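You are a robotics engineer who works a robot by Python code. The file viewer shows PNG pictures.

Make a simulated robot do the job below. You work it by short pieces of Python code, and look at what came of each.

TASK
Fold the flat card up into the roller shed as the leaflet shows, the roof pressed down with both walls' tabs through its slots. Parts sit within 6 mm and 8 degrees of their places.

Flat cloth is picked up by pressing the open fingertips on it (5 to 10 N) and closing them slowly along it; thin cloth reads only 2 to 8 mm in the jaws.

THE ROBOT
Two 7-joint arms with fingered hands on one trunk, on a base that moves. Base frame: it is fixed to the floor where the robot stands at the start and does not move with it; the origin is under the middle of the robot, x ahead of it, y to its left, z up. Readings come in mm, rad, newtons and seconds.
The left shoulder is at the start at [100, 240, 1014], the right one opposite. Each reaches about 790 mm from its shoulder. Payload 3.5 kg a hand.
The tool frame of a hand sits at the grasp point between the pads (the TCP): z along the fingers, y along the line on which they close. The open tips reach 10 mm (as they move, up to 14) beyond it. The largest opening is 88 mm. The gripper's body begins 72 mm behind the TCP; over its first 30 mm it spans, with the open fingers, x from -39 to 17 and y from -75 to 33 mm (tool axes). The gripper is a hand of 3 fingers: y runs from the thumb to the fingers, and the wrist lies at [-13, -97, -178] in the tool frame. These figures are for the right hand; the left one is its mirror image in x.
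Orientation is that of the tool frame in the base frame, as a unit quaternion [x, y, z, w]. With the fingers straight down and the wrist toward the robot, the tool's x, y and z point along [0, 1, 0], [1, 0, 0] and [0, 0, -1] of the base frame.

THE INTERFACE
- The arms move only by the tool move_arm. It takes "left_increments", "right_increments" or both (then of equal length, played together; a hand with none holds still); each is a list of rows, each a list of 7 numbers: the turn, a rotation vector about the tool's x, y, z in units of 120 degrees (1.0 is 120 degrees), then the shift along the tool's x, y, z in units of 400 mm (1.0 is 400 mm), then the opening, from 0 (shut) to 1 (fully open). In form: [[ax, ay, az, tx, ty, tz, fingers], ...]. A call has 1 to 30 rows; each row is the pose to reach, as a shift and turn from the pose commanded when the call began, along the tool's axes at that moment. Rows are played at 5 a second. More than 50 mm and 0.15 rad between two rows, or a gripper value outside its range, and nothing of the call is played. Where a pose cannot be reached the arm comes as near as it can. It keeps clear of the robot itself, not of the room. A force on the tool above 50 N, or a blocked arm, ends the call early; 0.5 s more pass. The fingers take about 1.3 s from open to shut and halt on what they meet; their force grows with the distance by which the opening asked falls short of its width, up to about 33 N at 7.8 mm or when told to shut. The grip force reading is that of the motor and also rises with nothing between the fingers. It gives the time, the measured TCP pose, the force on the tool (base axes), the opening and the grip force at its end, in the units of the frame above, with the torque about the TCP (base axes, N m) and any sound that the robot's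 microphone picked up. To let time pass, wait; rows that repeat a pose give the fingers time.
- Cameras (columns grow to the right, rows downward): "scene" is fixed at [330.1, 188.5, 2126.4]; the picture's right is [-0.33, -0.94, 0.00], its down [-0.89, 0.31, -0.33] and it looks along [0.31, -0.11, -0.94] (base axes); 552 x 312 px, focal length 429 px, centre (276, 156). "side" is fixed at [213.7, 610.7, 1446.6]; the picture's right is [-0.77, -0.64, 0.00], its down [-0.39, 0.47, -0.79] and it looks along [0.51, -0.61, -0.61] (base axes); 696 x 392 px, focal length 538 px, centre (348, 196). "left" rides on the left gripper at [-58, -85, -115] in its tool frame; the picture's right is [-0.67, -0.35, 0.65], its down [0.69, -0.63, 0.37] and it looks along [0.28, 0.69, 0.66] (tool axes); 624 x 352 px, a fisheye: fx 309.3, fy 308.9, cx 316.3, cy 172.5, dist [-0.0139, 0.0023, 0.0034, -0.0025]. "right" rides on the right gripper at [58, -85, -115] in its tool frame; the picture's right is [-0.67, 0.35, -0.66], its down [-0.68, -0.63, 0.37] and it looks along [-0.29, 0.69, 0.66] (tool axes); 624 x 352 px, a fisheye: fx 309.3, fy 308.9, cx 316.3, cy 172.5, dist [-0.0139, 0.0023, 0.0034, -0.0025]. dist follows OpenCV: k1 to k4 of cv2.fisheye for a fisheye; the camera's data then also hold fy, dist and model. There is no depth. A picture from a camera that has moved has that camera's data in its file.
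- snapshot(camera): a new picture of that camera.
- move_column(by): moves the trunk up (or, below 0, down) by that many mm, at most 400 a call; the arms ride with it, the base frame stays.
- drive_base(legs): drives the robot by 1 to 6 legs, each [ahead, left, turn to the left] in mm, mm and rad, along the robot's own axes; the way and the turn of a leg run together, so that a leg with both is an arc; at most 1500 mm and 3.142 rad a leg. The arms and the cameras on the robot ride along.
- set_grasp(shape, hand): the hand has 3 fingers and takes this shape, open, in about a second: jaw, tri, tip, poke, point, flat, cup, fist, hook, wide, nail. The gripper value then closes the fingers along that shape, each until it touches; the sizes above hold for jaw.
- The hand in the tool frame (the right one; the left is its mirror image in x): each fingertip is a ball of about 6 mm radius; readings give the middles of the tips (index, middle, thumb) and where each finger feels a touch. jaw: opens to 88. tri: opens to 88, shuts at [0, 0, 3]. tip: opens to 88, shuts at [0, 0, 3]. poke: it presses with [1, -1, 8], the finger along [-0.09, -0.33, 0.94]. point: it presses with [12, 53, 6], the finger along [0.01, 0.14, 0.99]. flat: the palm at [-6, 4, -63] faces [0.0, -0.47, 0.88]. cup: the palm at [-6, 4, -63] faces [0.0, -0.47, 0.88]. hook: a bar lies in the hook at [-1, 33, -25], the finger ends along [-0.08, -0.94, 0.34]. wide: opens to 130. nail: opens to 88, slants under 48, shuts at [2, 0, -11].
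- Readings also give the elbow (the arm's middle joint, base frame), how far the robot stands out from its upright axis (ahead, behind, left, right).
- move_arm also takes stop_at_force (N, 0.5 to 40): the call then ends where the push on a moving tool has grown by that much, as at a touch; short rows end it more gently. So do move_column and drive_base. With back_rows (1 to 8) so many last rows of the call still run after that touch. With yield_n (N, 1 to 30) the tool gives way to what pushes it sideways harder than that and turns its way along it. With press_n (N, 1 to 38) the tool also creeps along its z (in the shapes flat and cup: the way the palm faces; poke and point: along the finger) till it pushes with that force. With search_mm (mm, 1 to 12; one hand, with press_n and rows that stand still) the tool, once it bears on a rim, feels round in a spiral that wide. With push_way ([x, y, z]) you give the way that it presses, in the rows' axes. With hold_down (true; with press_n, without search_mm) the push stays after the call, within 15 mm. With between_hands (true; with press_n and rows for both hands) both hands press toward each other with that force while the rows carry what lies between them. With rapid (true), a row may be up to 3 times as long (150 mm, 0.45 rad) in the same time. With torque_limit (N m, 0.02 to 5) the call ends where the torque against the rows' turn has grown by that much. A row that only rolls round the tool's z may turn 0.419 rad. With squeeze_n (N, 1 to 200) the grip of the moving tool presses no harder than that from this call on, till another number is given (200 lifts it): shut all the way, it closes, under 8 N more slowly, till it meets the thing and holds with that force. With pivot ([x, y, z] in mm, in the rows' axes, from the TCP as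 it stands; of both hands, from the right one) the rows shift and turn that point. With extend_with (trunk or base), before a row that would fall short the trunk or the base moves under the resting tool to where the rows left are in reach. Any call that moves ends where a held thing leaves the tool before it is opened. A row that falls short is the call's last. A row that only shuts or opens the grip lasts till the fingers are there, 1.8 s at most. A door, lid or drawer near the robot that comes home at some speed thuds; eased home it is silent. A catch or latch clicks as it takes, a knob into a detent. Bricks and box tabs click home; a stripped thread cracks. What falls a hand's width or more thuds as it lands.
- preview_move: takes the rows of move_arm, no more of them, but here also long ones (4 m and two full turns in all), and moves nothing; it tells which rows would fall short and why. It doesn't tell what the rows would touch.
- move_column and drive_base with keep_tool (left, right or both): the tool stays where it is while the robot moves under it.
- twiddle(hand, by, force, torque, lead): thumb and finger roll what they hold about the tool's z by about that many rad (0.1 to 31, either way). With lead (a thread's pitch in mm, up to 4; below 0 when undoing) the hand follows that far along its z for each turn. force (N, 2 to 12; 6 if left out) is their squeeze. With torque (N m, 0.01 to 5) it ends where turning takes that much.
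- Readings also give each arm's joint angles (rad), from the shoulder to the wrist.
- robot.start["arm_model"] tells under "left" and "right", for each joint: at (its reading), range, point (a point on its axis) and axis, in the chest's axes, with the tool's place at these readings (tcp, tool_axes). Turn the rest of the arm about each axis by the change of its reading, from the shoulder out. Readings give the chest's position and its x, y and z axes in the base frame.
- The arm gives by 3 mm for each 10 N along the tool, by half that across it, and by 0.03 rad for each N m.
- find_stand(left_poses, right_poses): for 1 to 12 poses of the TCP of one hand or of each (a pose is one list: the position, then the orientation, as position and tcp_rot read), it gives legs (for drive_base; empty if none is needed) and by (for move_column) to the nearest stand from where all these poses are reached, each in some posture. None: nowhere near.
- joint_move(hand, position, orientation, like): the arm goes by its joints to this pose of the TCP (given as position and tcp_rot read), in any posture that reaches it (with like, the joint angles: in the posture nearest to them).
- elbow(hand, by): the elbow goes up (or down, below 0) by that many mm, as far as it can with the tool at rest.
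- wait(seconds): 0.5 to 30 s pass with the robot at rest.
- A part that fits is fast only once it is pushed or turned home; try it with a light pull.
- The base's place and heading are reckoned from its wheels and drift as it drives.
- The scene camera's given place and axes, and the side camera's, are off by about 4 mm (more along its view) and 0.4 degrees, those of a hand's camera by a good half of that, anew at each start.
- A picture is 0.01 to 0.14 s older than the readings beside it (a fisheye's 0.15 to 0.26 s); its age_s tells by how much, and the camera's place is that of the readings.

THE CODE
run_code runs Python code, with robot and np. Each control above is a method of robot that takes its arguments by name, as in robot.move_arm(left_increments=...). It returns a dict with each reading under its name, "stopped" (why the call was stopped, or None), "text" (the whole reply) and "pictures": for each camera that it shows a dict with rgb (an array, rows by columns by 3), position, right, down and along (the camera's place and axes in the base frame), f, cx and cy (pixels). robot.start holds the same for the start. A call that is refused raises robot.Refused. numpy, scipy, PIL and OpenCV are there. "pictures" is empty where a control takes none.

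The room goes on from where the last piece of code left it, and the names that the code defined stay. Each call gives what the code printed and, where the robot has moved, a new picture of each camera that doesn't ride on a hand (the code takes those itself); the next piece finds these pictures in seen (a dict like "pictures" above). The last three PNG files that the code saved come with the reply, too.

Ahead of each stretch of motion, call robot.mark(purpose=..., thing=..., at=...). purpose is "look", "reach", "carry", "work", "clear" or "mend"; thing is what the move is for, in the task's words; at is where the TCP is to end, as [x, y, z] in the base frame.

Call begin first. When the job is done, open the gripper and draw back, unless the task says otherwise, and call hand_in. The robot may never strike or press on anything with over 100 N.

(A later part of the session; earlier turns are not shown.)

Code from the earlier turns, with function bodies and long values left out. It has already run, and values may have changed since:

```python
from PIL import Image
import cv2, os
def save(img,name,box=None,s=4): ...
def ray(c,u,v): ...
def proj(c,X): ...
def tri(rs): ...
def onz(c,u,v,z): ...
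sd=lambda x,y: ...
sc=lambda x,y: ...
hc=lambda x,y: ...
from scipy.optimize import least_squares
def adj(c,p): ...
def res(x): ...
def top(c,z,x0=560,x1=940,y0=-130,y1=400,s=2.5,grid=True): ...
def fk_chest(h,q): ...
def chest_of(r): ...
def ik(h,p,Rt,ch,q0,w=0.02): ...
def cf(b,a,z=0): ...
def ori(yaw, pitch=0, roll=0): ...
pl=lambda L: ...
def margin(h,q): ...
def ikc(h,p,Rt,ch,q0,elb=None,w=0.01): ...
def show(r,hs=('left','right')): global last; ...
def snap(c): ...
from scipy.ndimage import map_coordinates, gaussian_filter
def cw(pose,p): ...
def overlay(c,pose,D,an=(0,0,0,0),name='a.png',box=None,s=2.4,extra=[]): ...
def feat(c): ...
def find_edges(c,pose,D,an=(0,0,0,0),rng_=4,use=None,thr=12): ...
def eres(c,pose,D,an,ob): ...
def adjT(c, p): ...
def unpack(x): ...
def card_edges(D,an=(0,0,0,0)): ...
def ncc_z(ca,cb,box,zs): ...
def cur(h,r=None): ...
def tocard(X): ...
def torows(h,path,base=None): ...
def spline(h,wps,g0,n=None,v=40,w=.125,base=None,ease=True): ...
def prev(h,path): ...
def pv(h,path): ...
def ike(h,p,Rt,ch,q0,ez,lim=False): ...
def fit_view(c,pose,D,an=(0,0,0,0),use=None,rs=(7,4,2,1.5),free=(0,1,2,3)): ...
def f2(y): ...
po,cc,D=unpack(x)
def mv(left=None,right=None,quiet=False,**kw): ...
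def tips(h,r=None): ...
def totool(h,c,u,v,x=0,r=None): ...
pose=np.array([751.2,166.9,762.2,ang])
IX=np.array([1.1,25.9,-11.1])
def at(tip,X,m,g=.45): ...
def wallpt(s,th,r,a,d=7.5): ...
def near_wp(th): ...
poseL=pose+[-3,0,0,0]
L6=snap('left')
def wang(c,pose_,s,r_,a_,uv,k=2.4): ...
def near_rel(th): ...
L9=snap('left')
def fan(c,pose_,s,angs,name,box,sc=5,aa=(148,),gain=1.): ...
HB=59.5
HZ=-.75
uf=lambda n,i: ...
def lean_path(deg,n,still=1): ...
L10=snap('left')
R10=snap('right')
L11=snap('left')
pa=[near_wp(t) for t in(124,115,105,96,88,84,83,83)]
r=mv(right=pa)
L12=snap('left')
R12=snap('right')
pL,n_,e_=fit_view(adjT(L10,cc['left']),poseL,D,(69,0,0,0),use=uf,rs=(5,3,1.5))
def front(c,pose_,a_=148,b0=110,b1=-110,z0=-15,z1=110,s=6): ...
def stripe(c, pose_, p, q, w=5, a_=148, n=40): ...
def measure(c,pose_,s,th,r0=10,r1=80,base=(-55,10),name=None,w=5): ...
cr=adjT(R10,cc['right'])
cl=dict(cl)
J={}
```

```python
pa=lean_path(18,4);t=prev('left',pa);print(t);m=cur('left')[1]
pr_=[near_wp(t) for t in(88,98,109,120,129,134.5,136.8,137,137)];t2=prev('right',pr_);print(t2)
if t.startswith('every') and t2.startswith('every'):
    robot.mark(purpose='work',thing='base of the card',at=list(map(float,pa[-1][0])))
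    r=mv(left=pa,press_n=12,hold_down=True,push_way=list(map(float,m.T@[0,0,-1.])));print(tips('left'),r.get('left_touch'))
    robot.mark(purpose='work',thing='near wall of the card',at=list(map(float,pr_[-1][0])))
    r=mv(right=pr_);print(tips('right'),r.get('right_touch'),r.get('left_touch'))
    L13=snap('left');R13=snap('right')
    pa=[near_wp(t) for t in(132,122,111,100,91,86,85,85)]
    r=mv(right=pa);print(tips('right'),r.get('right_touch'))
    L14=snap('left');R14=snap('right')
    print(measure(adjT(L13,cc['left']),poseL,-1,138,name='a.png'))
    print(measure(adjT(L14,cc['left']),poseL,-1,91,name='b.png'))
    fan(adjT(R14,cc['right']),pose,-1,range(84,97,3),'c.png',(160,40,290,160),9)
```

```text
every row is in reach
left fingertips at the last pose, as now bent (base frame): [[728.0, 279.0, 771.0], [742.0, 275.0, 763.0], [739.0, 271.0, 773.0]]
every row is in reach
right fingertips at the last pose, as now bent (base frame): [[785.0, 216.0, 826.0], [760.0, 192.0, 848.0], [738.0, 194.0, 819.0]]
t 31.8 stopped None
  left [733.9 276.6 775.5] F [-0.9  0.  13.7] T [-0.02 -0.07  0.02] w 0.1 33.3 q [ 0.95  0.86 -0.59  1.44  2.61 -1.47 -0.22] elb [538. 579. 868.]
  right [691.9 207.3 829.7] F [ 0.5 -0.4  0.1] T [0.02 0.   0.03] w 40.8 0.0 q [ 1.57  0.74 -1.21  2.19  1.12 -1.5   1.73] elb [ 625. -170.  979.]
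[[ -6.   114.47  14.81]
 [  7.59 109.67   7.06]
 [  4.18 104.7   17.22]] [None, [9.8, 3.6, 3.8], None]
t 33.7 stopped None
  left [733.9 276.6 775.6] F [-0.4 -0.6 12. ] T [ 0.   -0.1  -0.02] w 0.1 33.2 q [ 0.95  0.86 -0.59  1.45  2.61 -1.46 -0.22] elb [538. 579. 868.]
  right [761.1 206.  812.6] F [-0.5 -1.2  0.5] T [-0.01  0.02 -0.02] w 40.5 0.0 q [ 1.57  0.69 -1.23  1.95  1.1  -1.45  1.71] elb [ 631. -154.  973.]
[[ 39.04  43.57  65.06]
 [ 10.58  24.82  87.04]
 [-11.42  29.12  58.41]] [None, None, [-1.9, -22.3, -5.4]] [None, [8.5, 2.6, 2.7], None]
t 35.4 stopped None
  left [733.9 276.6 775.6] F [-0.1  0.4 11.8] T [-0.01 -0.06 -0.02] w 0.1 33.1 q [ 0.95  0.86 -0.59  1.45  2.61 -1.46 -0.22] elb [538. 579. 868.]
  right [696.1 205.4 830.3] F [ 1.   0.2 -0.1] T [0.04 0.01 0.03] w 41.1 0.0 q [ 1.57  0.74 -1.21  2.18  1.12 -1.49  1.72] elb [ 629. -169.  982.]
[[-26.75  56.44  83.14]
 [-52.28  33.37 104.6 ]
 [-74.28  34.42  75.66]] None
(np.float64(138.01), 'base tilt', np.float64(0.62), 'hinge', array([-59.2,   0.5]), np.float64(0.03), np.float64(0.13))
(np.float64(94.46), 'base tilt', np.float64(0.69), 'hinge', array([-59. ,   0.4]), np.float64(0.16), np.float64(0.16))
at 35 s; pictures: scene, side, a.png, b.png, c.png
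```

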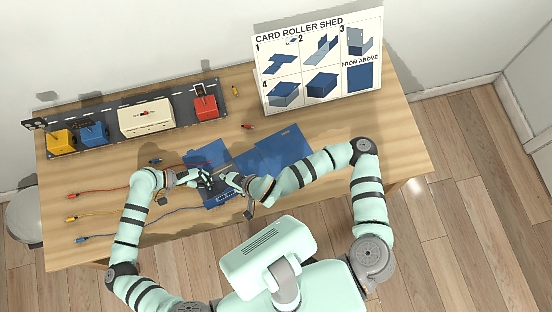

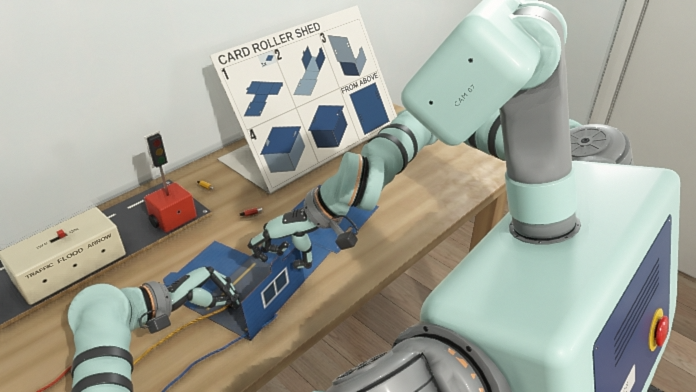

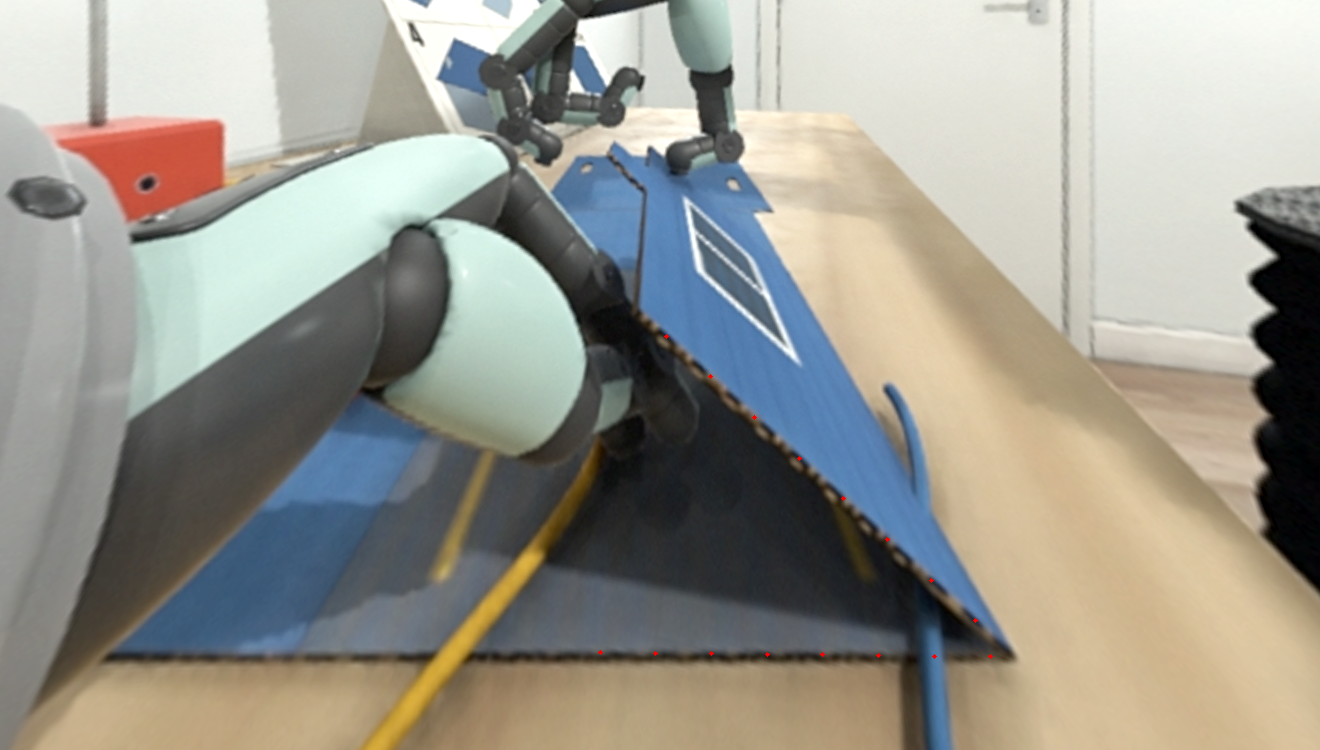

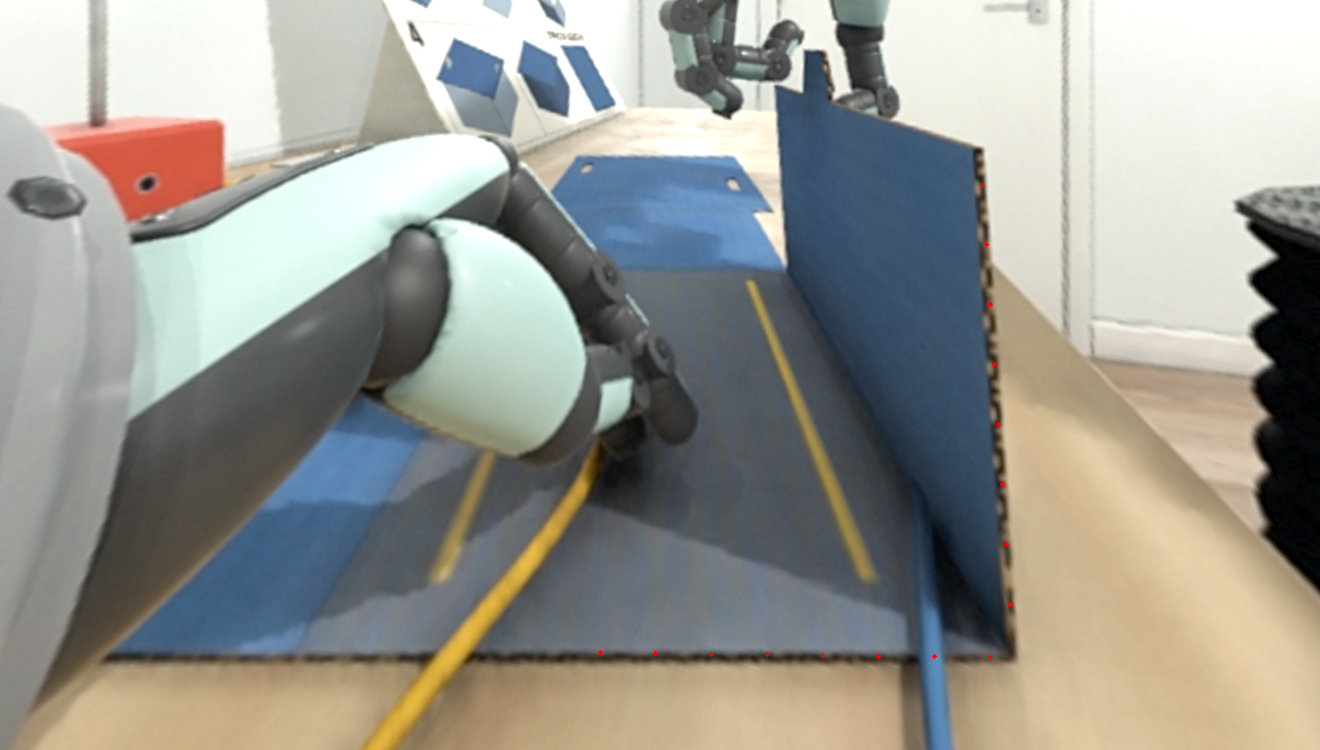

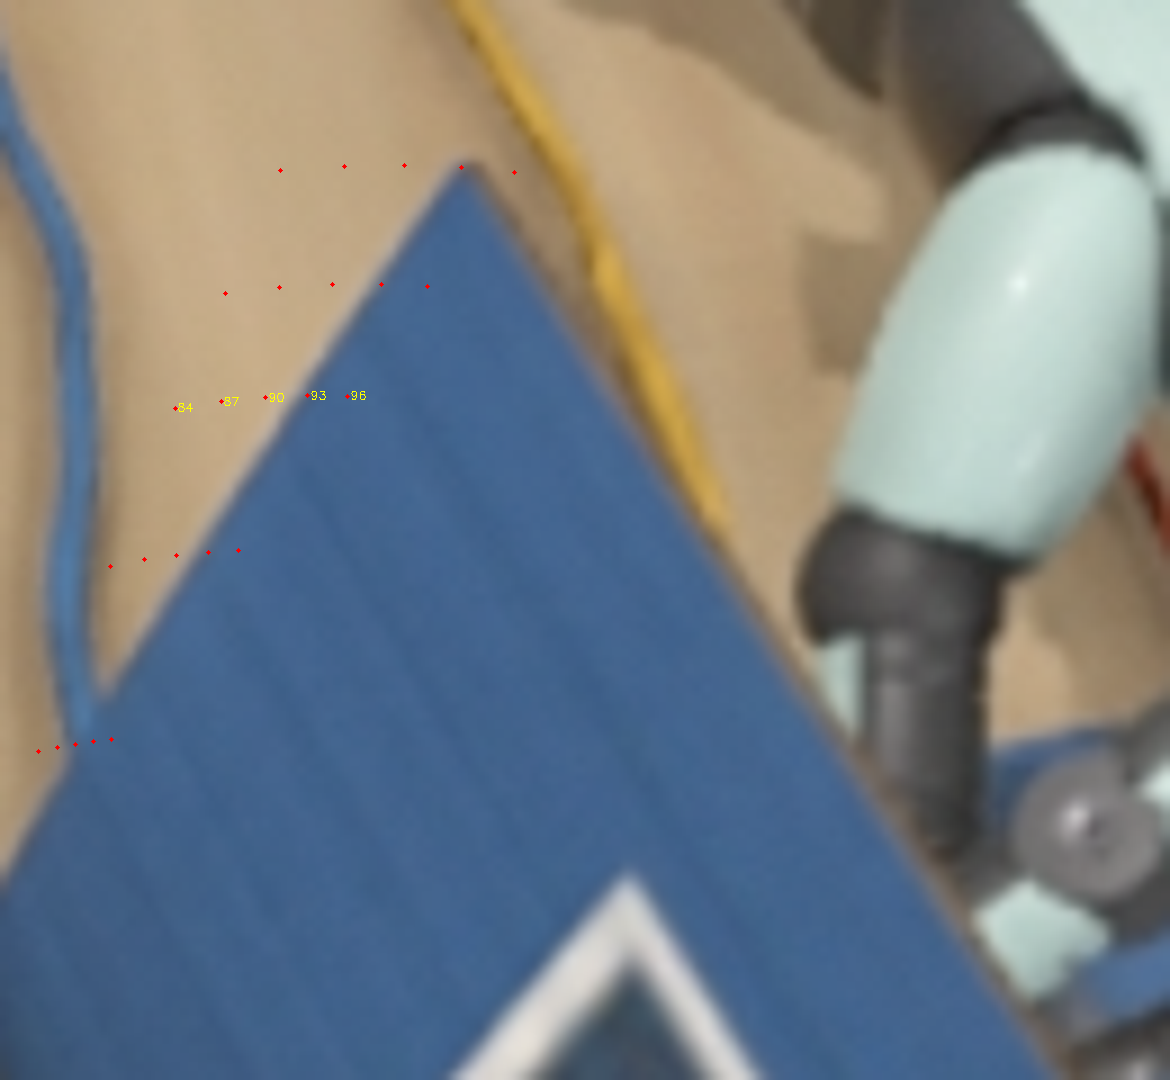

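```python
r=robot.wait(seconds=3);show(r)
L15=snap('left');R15=snap('right')
print(measure(adjT(L15,cc['left']),poseL,-1,93,name='b.png',base=(-55,40)))
print(measure(adjT(L14,cc['left']),poseL,-1,93,base=(-55,40)))
d=np.abs(L15['rgb'].astype(int)-L14['rgb']).clip(0,60)*4
save(d.astype(np.uint8),'a.png',None,2)
```

```text
t 38.4 stopped None
  left [733.9 276.6 775.6] F [-0.1  0.4 11.3] T [-0.02 -0.07  0.01] w 0.1 32.3 q [ 0.95  0.86 -0.59  1.45  2.61 -1.46 -0.22] elb [538. 579. 868.]
  right [696.4 205.8 830.1] F [-0.2 -0.4 -0.9] T [ 0.01  0.02 -0.01] w 41.1 0.1 q [ 1.57  0.74 -1.21  2.18  1.12 -1.49  1.73] elb [ 629. -169.  982.]
(np.float64(93.85), 'base tilt', np.float64(0.12), 'hinge', array([-58.9,   0.9]), np.float64(0.13), np.float64(0.17))
(np.float64(93.8), 'base tilt', np.float64(0.05), 'hinge', array([-58.9,   0.9]), np.float64(0.13), np.float64(0.19))
at 38 s; pictures: scene, side, b.png, a.png
```

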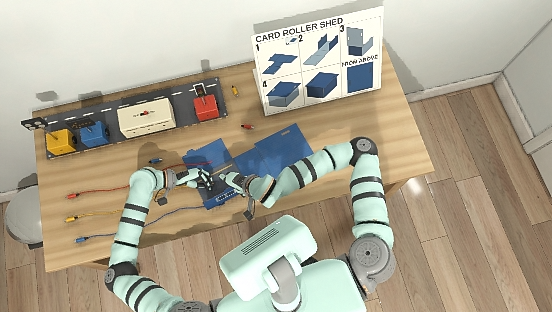

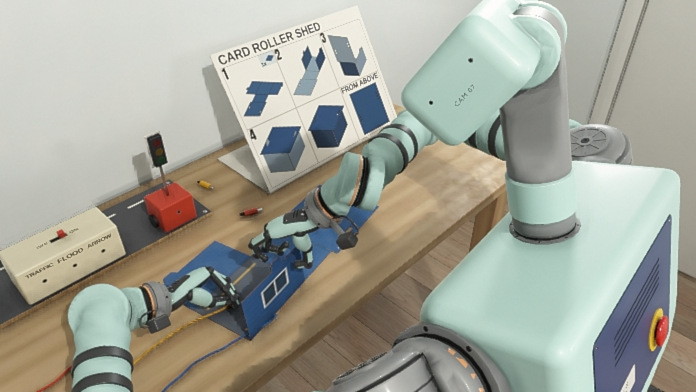

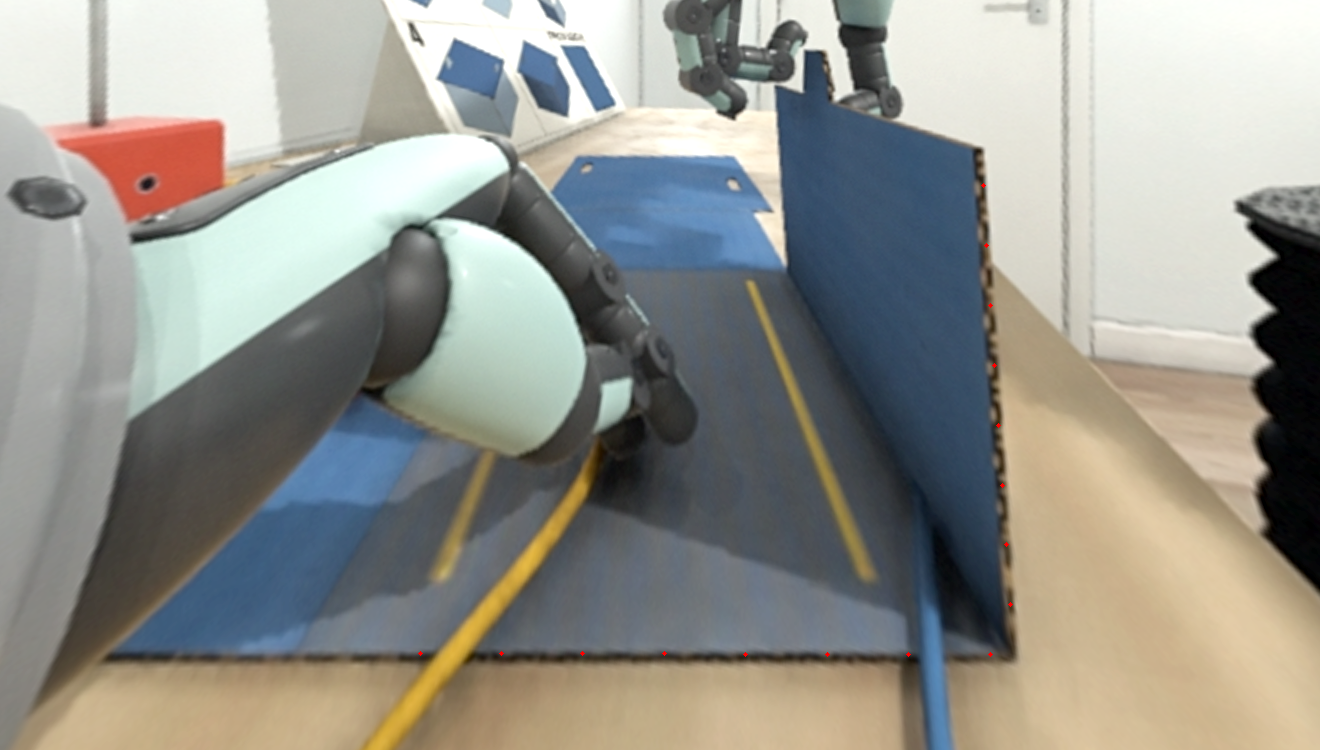

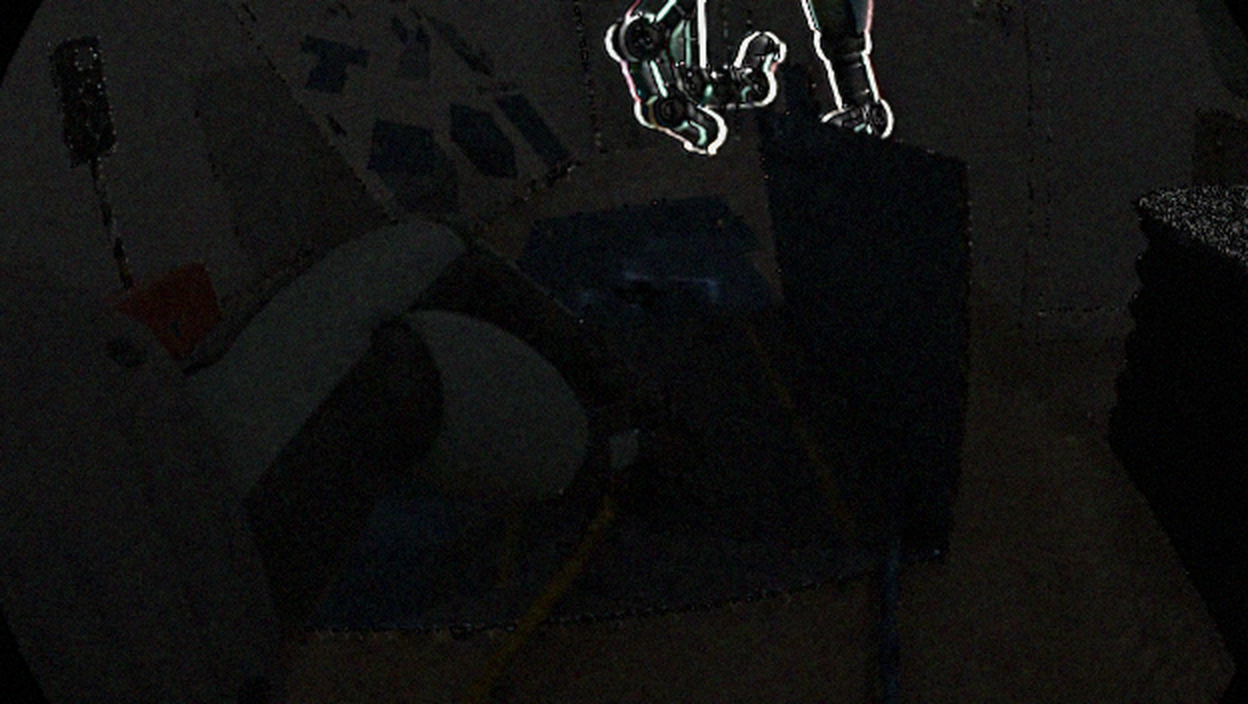

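```python
oB=ori(22,5,5)
def near_out(th,d=-9.5):return at(IX,wallpt(-1,th,72,np.interp(th,[50,95,125],[30,36,50]),d),oB)
pa=[near_out(t) for t in(106,97,87,76,65,56,50,47.7,47.5,47.5,47.5)];t=prev('right',pa);print(t)
if t.startswith('every'):
    robot.mark(purpose='mend',thing='near wall of the card',at=list(map(float,pa[-1][0])))
    r=mv(right=pa);print(tips('right'),r.get('right_touch'),r.get('right_mean force'))
    L16=snap('left');print(measure(adjT(L16,cc['left']),poseL,-1,47.5,name='a.png',base=(-55,40),r1=70,w=7))
    pa=[near_out(t) for t in(52,62,73,84,93,99,101,101,101)]
    r=mv(right=pa);print(tips('right'),r.get('right_touch'))
    L17=snap('left');print(measure(adjT(L17,cc['left']),poseL,-1,91,name='b.png',base=(-55,40),w=7))
```

```text
every row is in reach
right fingertips at the last pose, as now bent (base frame): [[647.0, 181.0, 820.0], [626.0, 155.0, 844.0], [601.0, 154.0, 816.0]]
t 40.7 stopped None
  left [733.9 276.5 775.6] F [-0.8 -0.6 12.2] T [-0.04 -0.08 -0.01] w 0.1 32.9 q [ 0.95  0.86 -0.59  1.45  2.61 -1.46 -0.22] elb [538. 579. 868.]
  right [624.6 167.8 807.4] F [0.5 0.3 0. ] T [ 0.   -0.03  0.02] w 41.1 0.0 q [ 1.52  0.8  -1.28  2.44  1.15 -1.7   1.99] elb [ 621. -189.  970.]
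[[-101.95   29.9    58.56]
 [-126.82    8.27   82.18]
 [-150.61    9.48   54.71]] [None, [-8.9, 7.0, -18.8], None] [0.09, 0.11, 0.38]
(np.float64(48.39), 'base tilt', np.float64(0.15), 'hinge', array([-59.3,   0.9]), np.float64(0.81), np.float64(0.12))
t 42.6 stopped None
  left [734.  276.5 775.6] F [ 0.5 -0.6 11.6] T [-0.04 -0.09  0.02] w 0.1 32.8 q [ 0.95  0.86 -0.59  1.45  2.61 -1.46 -0.22] elb [536. 577. 865.]
  right [688.8 187.6 816. ] F [0.  0.5 0.4] T [0.02 0.01 0.04] w 41.1 0.0 q [ 1.57  0.78 -1.24  2.2   1.18 -1.52  1.77] elb [ 623. -181.  980.]
[[-35.44  39.47  67.15]
 [-60.34  17.89  90.78]
 [-84.13  19.15  63.31]] None
(np.float64(96.3), 'base tilt', np.float64(0.11), 'hinge', array([-64.6,   1. ]), np.float64(4.56), np.float64(0.15))
at 43 s; pictures: scene, side, a.png, b.png
```

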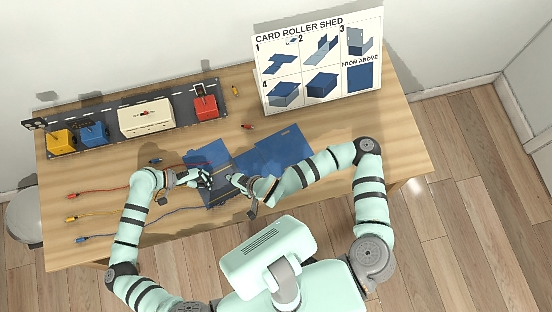

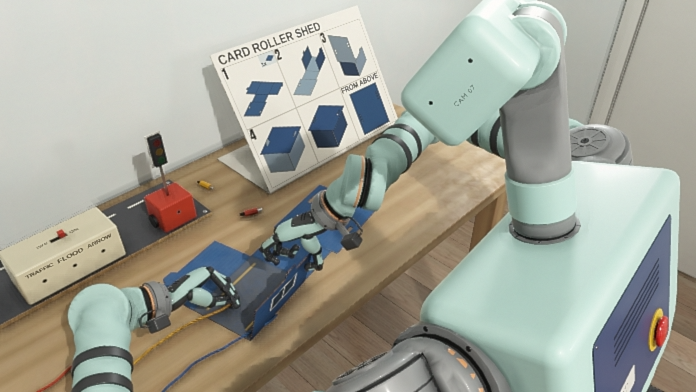

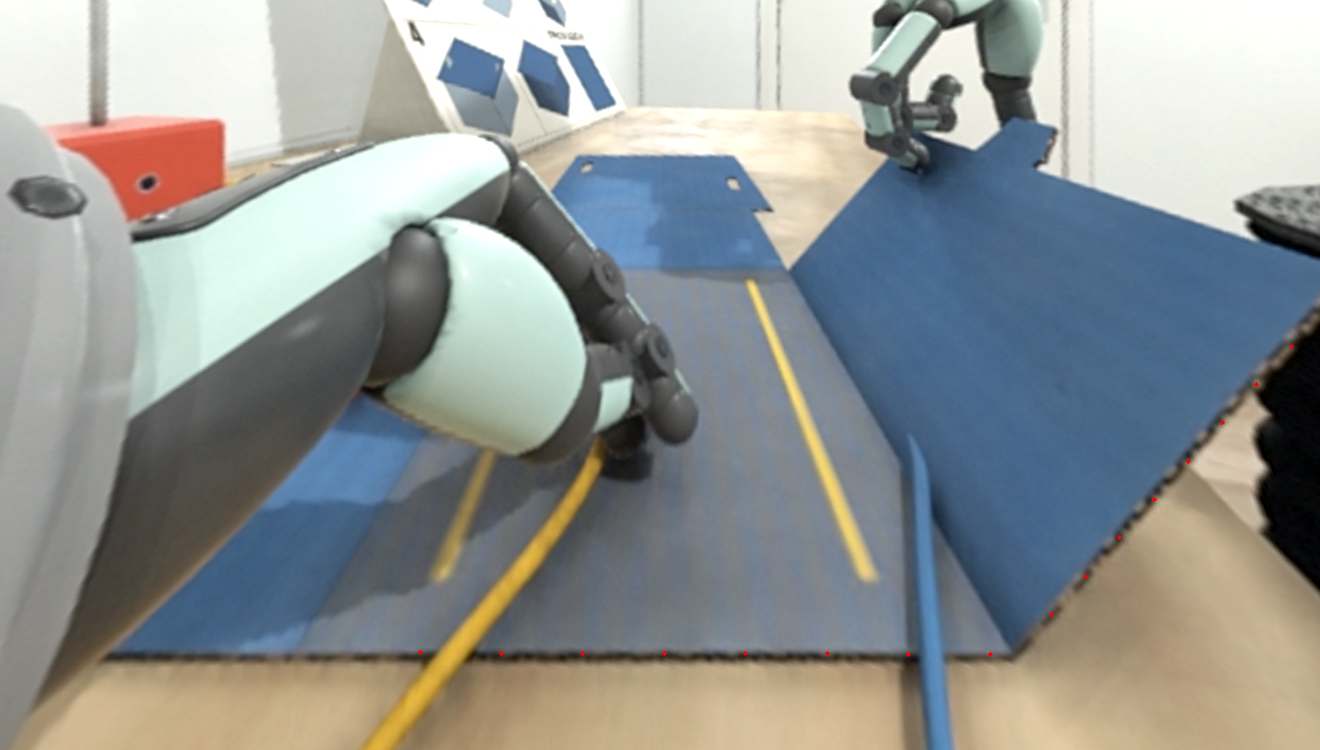

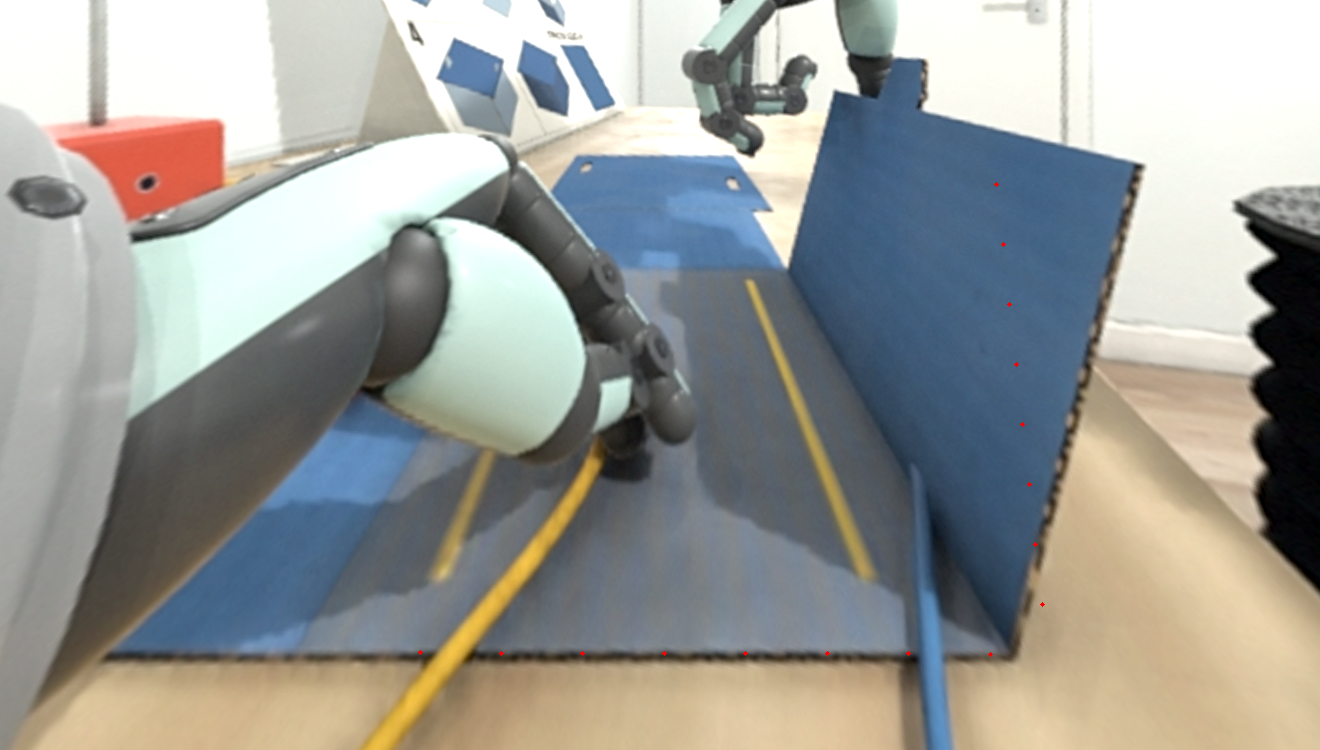

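```python
pr_=[near_wp(t) for t in(80,89,99,109,119,126,131,132.8,133,133)]
robot.mark(purpose='mend',thing='near wall of the card',at=list(map(float,pr_[-1][0])))
r=mv(right=pr_);print(tips('right'),r.get('right_touch'))
L18=snap('left')
pa=[near_wp(t) for t in(128,119,109,99,90,85,83,83,83)]
r=mv(right=pa);print(tips('right'),r.get('right_touch'))
L19=snap('left')
print(measure(adjT(L18,cc['left']),poseL,-1,133,base=(-55,40)))
print(measure(adjT(L19,cc['left']),poseL,-1,90,name='b.png',base=(-55,40),w=7))
```

```text
t 44.9 stopped None
  left [734.  276.6 775.6] F [-0.8  0.7 11.6] T [-0.03 -0.08 -0.04] w 0.1 33.0 q [ 0.95  0.86 -0.59  1.45  2.61 -1.46 -0.22] elb [536. 577. 865.]
  right [757.2 206.4 817. ] F [-0.3  0.  -0.4] T [0.01 0.   0.02] w 40.5 0.1 q [ 1.57  0.69 -1.22  1.97  1.1  -1.49  1.74] elb [ 627. -158.  974.]
[[ 35.22  44.38  69.59]
 [  6.51  25.84  91.4 ]
 [-14.5   30.45  62.57]] [None, None, [-3.3, -21.8, -5.4]]
t 46.8 stopped None
  left [733.9 276.5 775.5] F [ 1.2  0.  14.5] T [-0.03 -0.13  0.02] w 0.1 33.4 q [ 0.94  0.86 -0.59  1.44  2.61 -1.46 -0.22] elb [534. 578. 868.]
  right [692.6 206.  830.5] F [-0.6  0.1  0.3] T [ 0.    0.03 -0.02] w 40.4 0.2 q [ 1.57  0.75 -1.22  2.19  1.12 -1.48  1.72] elb [ 625. -172.  983.]
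[[-30.36  57.96  83.42]
 [-55.56  34.46 104.79]
 [-76.68  35.38  75.69]] None
(np.float64(132.41), 'base tilt', np.float64(0.09), 'hinge', array([-58.6,   0.9]), np.float64(0.05), np.float64(0.13))
(np.float64(88.21), 'base tilt', np.float64(0.06), 'hinge', array([-59.1,   1. ]), np.float64(0.29), np.float64(0.14))
at 47 s; pictures: scene, side, b.png
```

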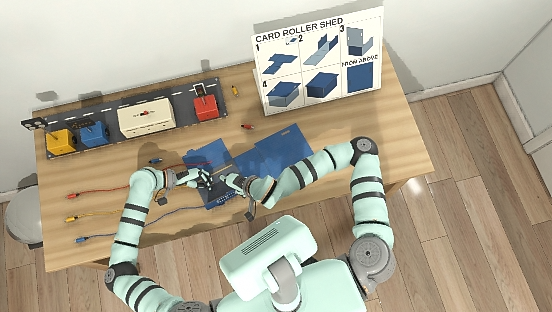

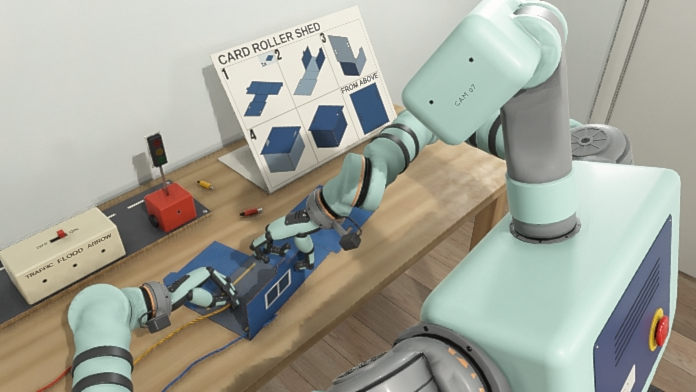

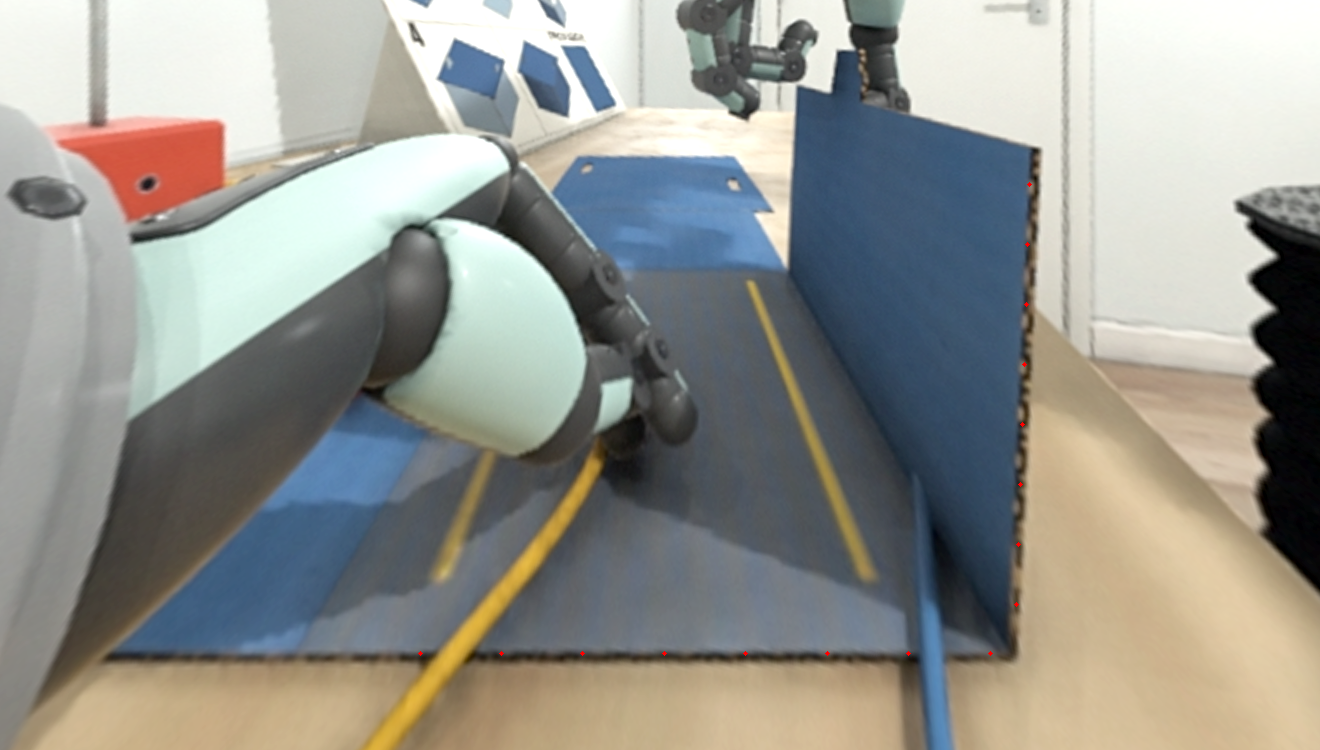

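```python
def border(c,pose_,p,q,side,w=6,a_=148,n=120,kind='blue'):
    # border between the blue face (on 'side' of the line) and the cut edge
    p=np.array(p,float);q=np.array(q,float);d=(q-p)/np.linalg.norm(q-p);nn=side*np.array([-d[1],d[0]]);ss=np.arange(w,-w,-.05);im=c['rgb'].astype(float)
    ts=np.linspace(0,1,n);pts=p+ts[:,None,None]*(q-p)+ss[None,:,None]*nn
    uv=proj(c,cw(pose_,np.stack([pts[...,0].ravel(),np.full(pts[...,0].size,a_),pts[...,1].ravel()],1)))-.5
    I=np.stack([map_coordinates(im[...,k],[uv[:,1],uv[:,0]],order=1,mode='nearest').reshape(n,-1) for k in range(3)],-1)
    Y=gaussian_filter(I[...,2]-I[...,0],(3,2));ref=Y[:,:15].mean(1,keepdims=True);j=(Y<.5*ref).argmax(1);ok=(j>15)&(ref[:,0]>15)
    o=least_squares(lambda z:(ss[j]-z[0]-z[1]*ts)[ok],[np.median(ss[j][ok]),0],loss='soft_l1',f_scale=.2)
    return p+o.x[0]*nn,q+(o.x[0]+o.x[1])*nn,np.median(abs(o.fun))
def wall_angle(c,pose_,s,th,r0=10,r1=80,w=6):
    t=np.radians(th);e=np.array([s*np.cos(t),np.sin(t)]);h=np.array([s*HB,HZ])
    cam=tocard(c['position']);side=np.sign((cam[[0,2]]-h)@np.array([-e[1],e[0]]))
    A,B,e1=border(c,pose_,h+r0*e,h+r1*e,side,w);d=B-A;a=np.degrees(np.arctan2(d[1],d[0]))
    return round(float(a if s>0 else 180-a),2),round(float(e1),2)
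for L_,th in((L6,107),(L9,69),(L10,70),(L11,129),(L12,85),(L13,137),(L14,94),(L16,47.5),(L17,75.5),(L18,132),(L19,87)):print(th,wall_angle(adjT(L_,cc['left']),poseL,-1,th,r1=68 if L_ is L9 else 80))
pr_=[near_wp(t) for t in(88,98,109,119,127,132,134,134,134)]
r=mv(right=pr_,quiet=True);print(tips('right')[2])
L20=snap('left');a1=wall_angle(adjT(L20,cc['left']),poseL,-1,134)[0];a0=wall_angle(adjT(L18,cc['left']),poseL,-1,132)[0];print(a1,a0)
```

```text
107 (107.07, 0.04)
69 (69.11, 0.06)
70 (70.02, 0.06)
129 (129.18, 0.03)
85 (85.29, 0.05)
137 (137.35, 0.04)
94 (93.84, 0.06)
47.5 (48.68, 0.06)
75.5 (75.36, 0.07)
132 (132.37, 0.05)
87 (87.23, 0.05)
t 48.7 stopped None
  right [757.7 205.1 813.2] F [-0.7 -0.7  0.8] T [-0.02  0.02  0.02] w 40.8 0.0 q [ 1.57  0.69 -1.22  1.96  1.1  -1.47  1.72] elb [ 633. -157.  973.]
[-15.15  29.88  59.37]
134.29 132.37
at 49 s; pictures: scene, side
```

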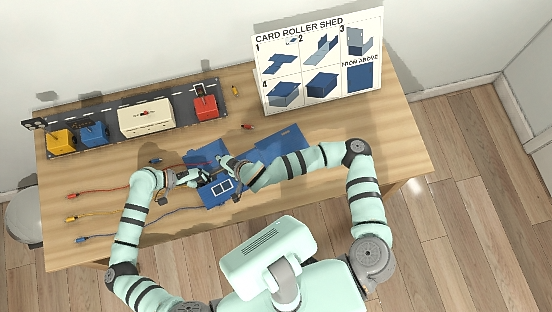

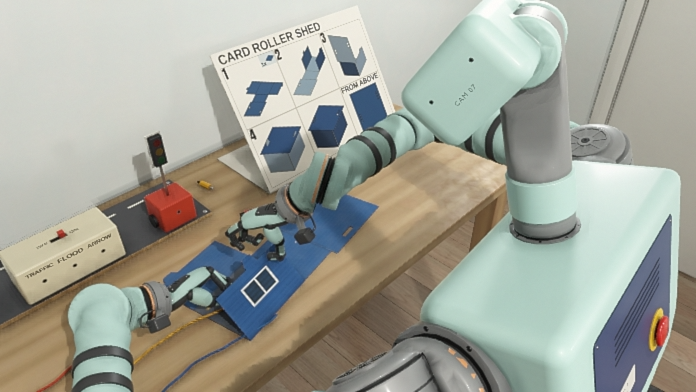

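```python
p,m=cur('right');dd=wallpt(-1,135.4,78,30)-wallpt(-1,134.3,78,30)
pa=[(p+dd,m,.45)]*2+[near_wp(t) for t in(130,121,111,100,91,86,84,84,84)]
r=mv(right=pa,quiet=True);print(tips('right'),r.get('right_touch'))
L21=snap('left');print(wall_angle(adjT(L21,cc['left']),poseL,-1,90.5))
Image.fromarray(front(adjT(L21,cc['left']),poseL)).save('a.png')
```

```text
t 51.0 stopped None
  right [695.1 207.2 830.8] F [ 0.4  0.  -0.2] T [ 0.01  0.   -0.01] w 40.3 0.1 q [ 1.56  0.74 -1.21  2.19  1.12 -1.5   1.72] elb [ 624. -170.  976.]
[[-27.57  58.44  83.75]
 [-53.09  35.22 105.06]
 [-74.56  36.82  76.57]] None
(94.58, 0.05)
at 51 s; pictures: scene, side, a.png
```

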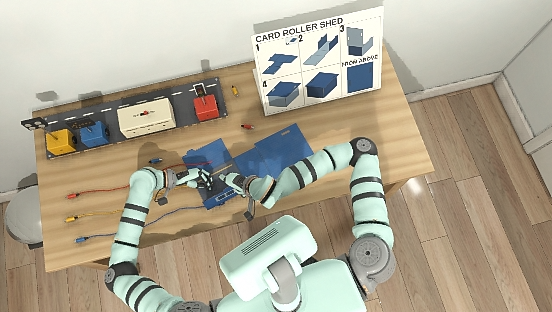

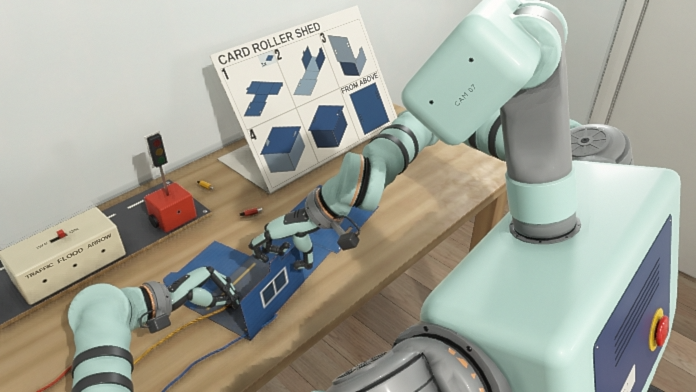

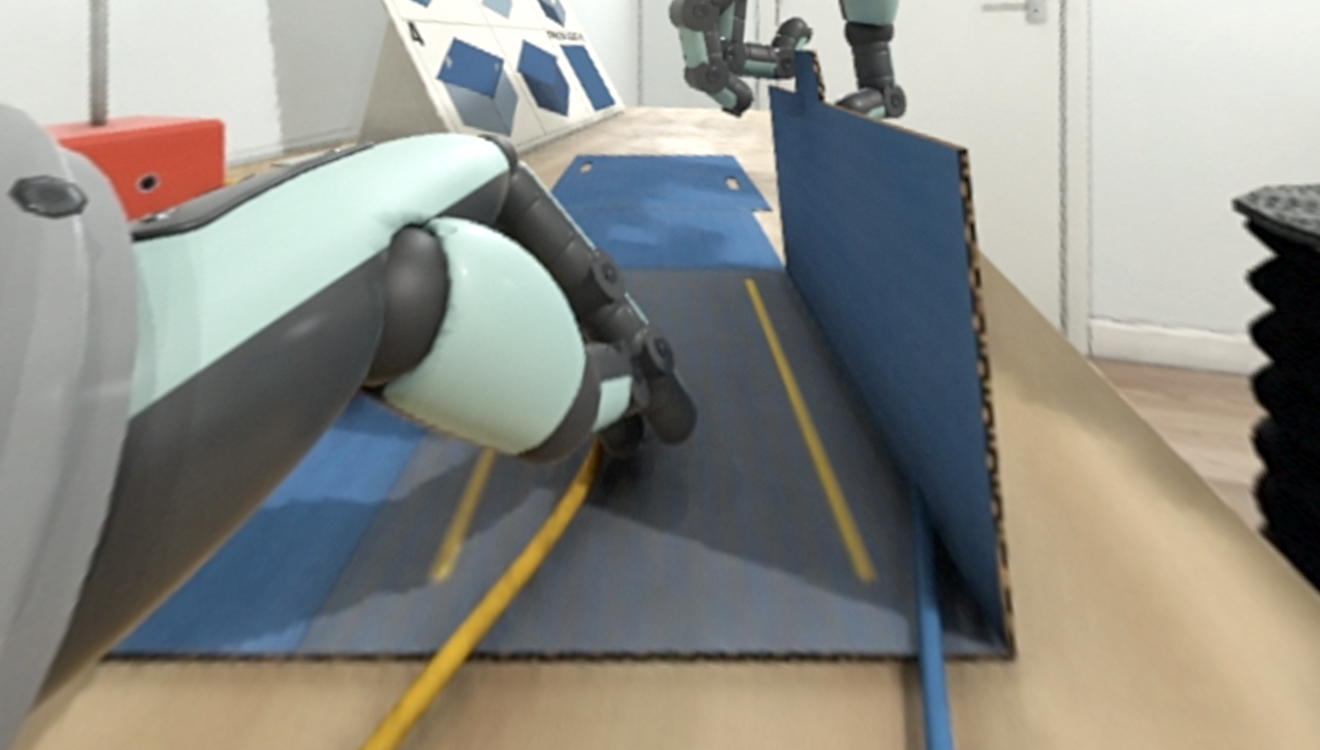

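```python
# (end time of call, rows as wall angles, side that pushes)
H_=[(18.7,list(np.linspace(0,45,15))+[45,45],1),(21.1,[48,56,65,74,83,91,98,103,106,107.2,107.2],1),(23.2,[104,98,91,84,79,78,78],1),(25.4,[74,68,62,59,59],1),
(28.9,[66,77,88,99,110,119.5,125.6,128.7,129.3,129.3],1),(30.6,[124.5,115,105,96,88,84,83,83],1),
(33.7,[88,98,109,120,129.4,135,137.3,137.5,137.5],1),(35.4,[132.4,122,111,100,91,86,85,85],1),
(40.7,[106,98,88,77,66,57,51,48.9,48.7,48.7,48.7],-1),(42.6,[53,63,74,85,94,100,101,101,101],-1),
(44.9,[80,89,99,109,118.5,125.5,130.4,132.2,132.4,132.4],1),(46.8,[127.5,119,109,99,90,85,83,83,83],1),
(48.7,[88,98,109,119,127,132.3,134.3,134.3,134.3],1),(51.0,[135.4,135.4,130,121,111,100,91,86,84,84,84],1)]
OBS=[(26.5,69.8),(31.5,85.3),(38,93.84),(47.0,87.23),(52,94.58)]
def simul(par,model,H=H_,obs=OBS,t1=53,p=0.,t0=15):
    T=[];A=[];Sd=[]
    for te,rows,sd_ in H:
        ts=te-.05-.2*np.arange(len(rows))[::-1]+.25
        if A:T.append(ts[0]-.2);A.append(A[-1] if Sd[-1]==sd_ else rows[0]);Sd.append(sd_)
        T+=list(ts);A+=rows;Sd+=[sd_]*len(rows)
    T=np.maximum.accumulate(T);tt=np.arange(t0,t1,.02);th=np.interp(tt,T,A);sg=np.sign(np.interp(tt,T,Sd));out=[]
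    for t,a,s_ in zip(tt,th,sg):
        q=max(a,p) if s_>0 else min(a,p);p+=.02*model(q,p,par);out.append(p)
    return np.interp([o[0] for o in obs],tt,out),np.interp(42.6,tt,out)
M={'ratchet':(lambda q,p,k:max(0,k[0]*q-p)/k[1]-max(0,p-q-k[2])/k[1],[.7,.7,10]),
   'dead':(lambda q,p,k:(k[0]*q-p)/k[1]*(abs(q-p)>k[2]),[.75,.7,15]),
   'yield':(lambda q,p,k:(max(0,q-p-k[0])-max(0,p-q-k[2]))/k[1],[30,1,10]),
   'affine':(lambda q,p,k:max(0,k[0]*(q-k[3])-p)/k[1]-max(0,p-q-k[2])/k[1],[.7,.7,10,0])}
fits={}
for n,(mo,k0) in M.items():
    for y0 in(3,20):
        k0=list(k0);k0[2]=y0
        o=least_squares(lambda k:simul(k,mo)[0]-[v for _,v in OBS],k0,diff_step=1e-2);fits[n]=o.x
        print(n,np.round(o.x,3).tolist(),o.fun,'after reverse',simul(o.x,mo)[1].round(1))
```

```text
ratchet [0.73, 1.258, 8.148] [ 0.13 -0.2   0.03 -0.02  0.07] after reverse 68.2
ratchet [0.73, 1.258, 8.148] [ 0.13 -0.2   0.03 -0.02  0.07] after reverse 68.2
dead [0.814, 2.026, 2.841] [-5.01 -1.22  1.6  -0.29  2.99] after reverse 62.8
dead [0.745, 1.383, 19.806] [ 0.03 -0.09 -0.01  0.01  0.05] after reverse 68.0
yield [35.848, 0.695, -0.731] [-3.53  0.72  0.29  1.84  0.83] after reverse 52.0
yield [35.83, 0.697, -0.733] [-3.53  0.72  0.29  1.84  0.83] after reverse 52.0
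affine [0.748, 1.149, 8.216, 4.093] [ 0.03 -0.11  0.11  0.01 -0.05] after reverse 67.2
affine [0.749, 1.148, 8.217, 4.129] [ 0.03 -0.11  0.11  0.01 -0.05] after reverse 67.2
at 51 s; pictures: none, as the robot has not moved
```

```python
KD=[0.745,1.383,19.806];KR=[0.73,1.258,8.148]
def predict(rows,sd_,p0):
    Hh=[(.2*len(rows)+.05,rows,sd_)];te=.2*len(rows)+1
    return [round(float(simul(k,M[n][0],Hh,[(te,0)],te+.1,p0,0)[0][0]),1) for n,k in(('dead',KD),('ratchet',KR))]
rows=[104,94,82,72,72,82,94,100]
print(predict(rows,-1,94.6))
pa=[near_out(t,-8.5) for t in rows+[101,101]];t=prev('right',pa);print(t)
r=mv(right=pa,quiet=True);print(tips('right'),r.get('right_touch'))
L22=snap('left');print(wall_angle(adjT(L22,cc['left']),poseL,-1,90.5,w=8))
Image.fromarray(front(adjT(L22,cc['left']),poseL)).save('a.png')
```

```text
[91.8, 90.3]
every row is in reach
right fingertips at the last pose, as now bent (base frame): [[708.0, 199.0, 830.0], [687.0, 173.0, 855.0], [664.0, 172.0, 827.0]]
t 53.1 stopped None
  right [686.4 186.4 816.9] F [ 0.2  0.4 -0.3] T [-0.01 -0.01  0.  ] w 40.3 0.0 q [ 1.57  0.78 -1.23  2.21  1.19 -1.53  1.76] elb [ 623. -183.  981.]
[[-38.06  38.96  67.96]
 [-62.82  17.44  91.8 ]
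 [-86.14  18.84  64.81]] None
(82.55, 0.07)
at 53 s; pictures: scene, side, a.png
```

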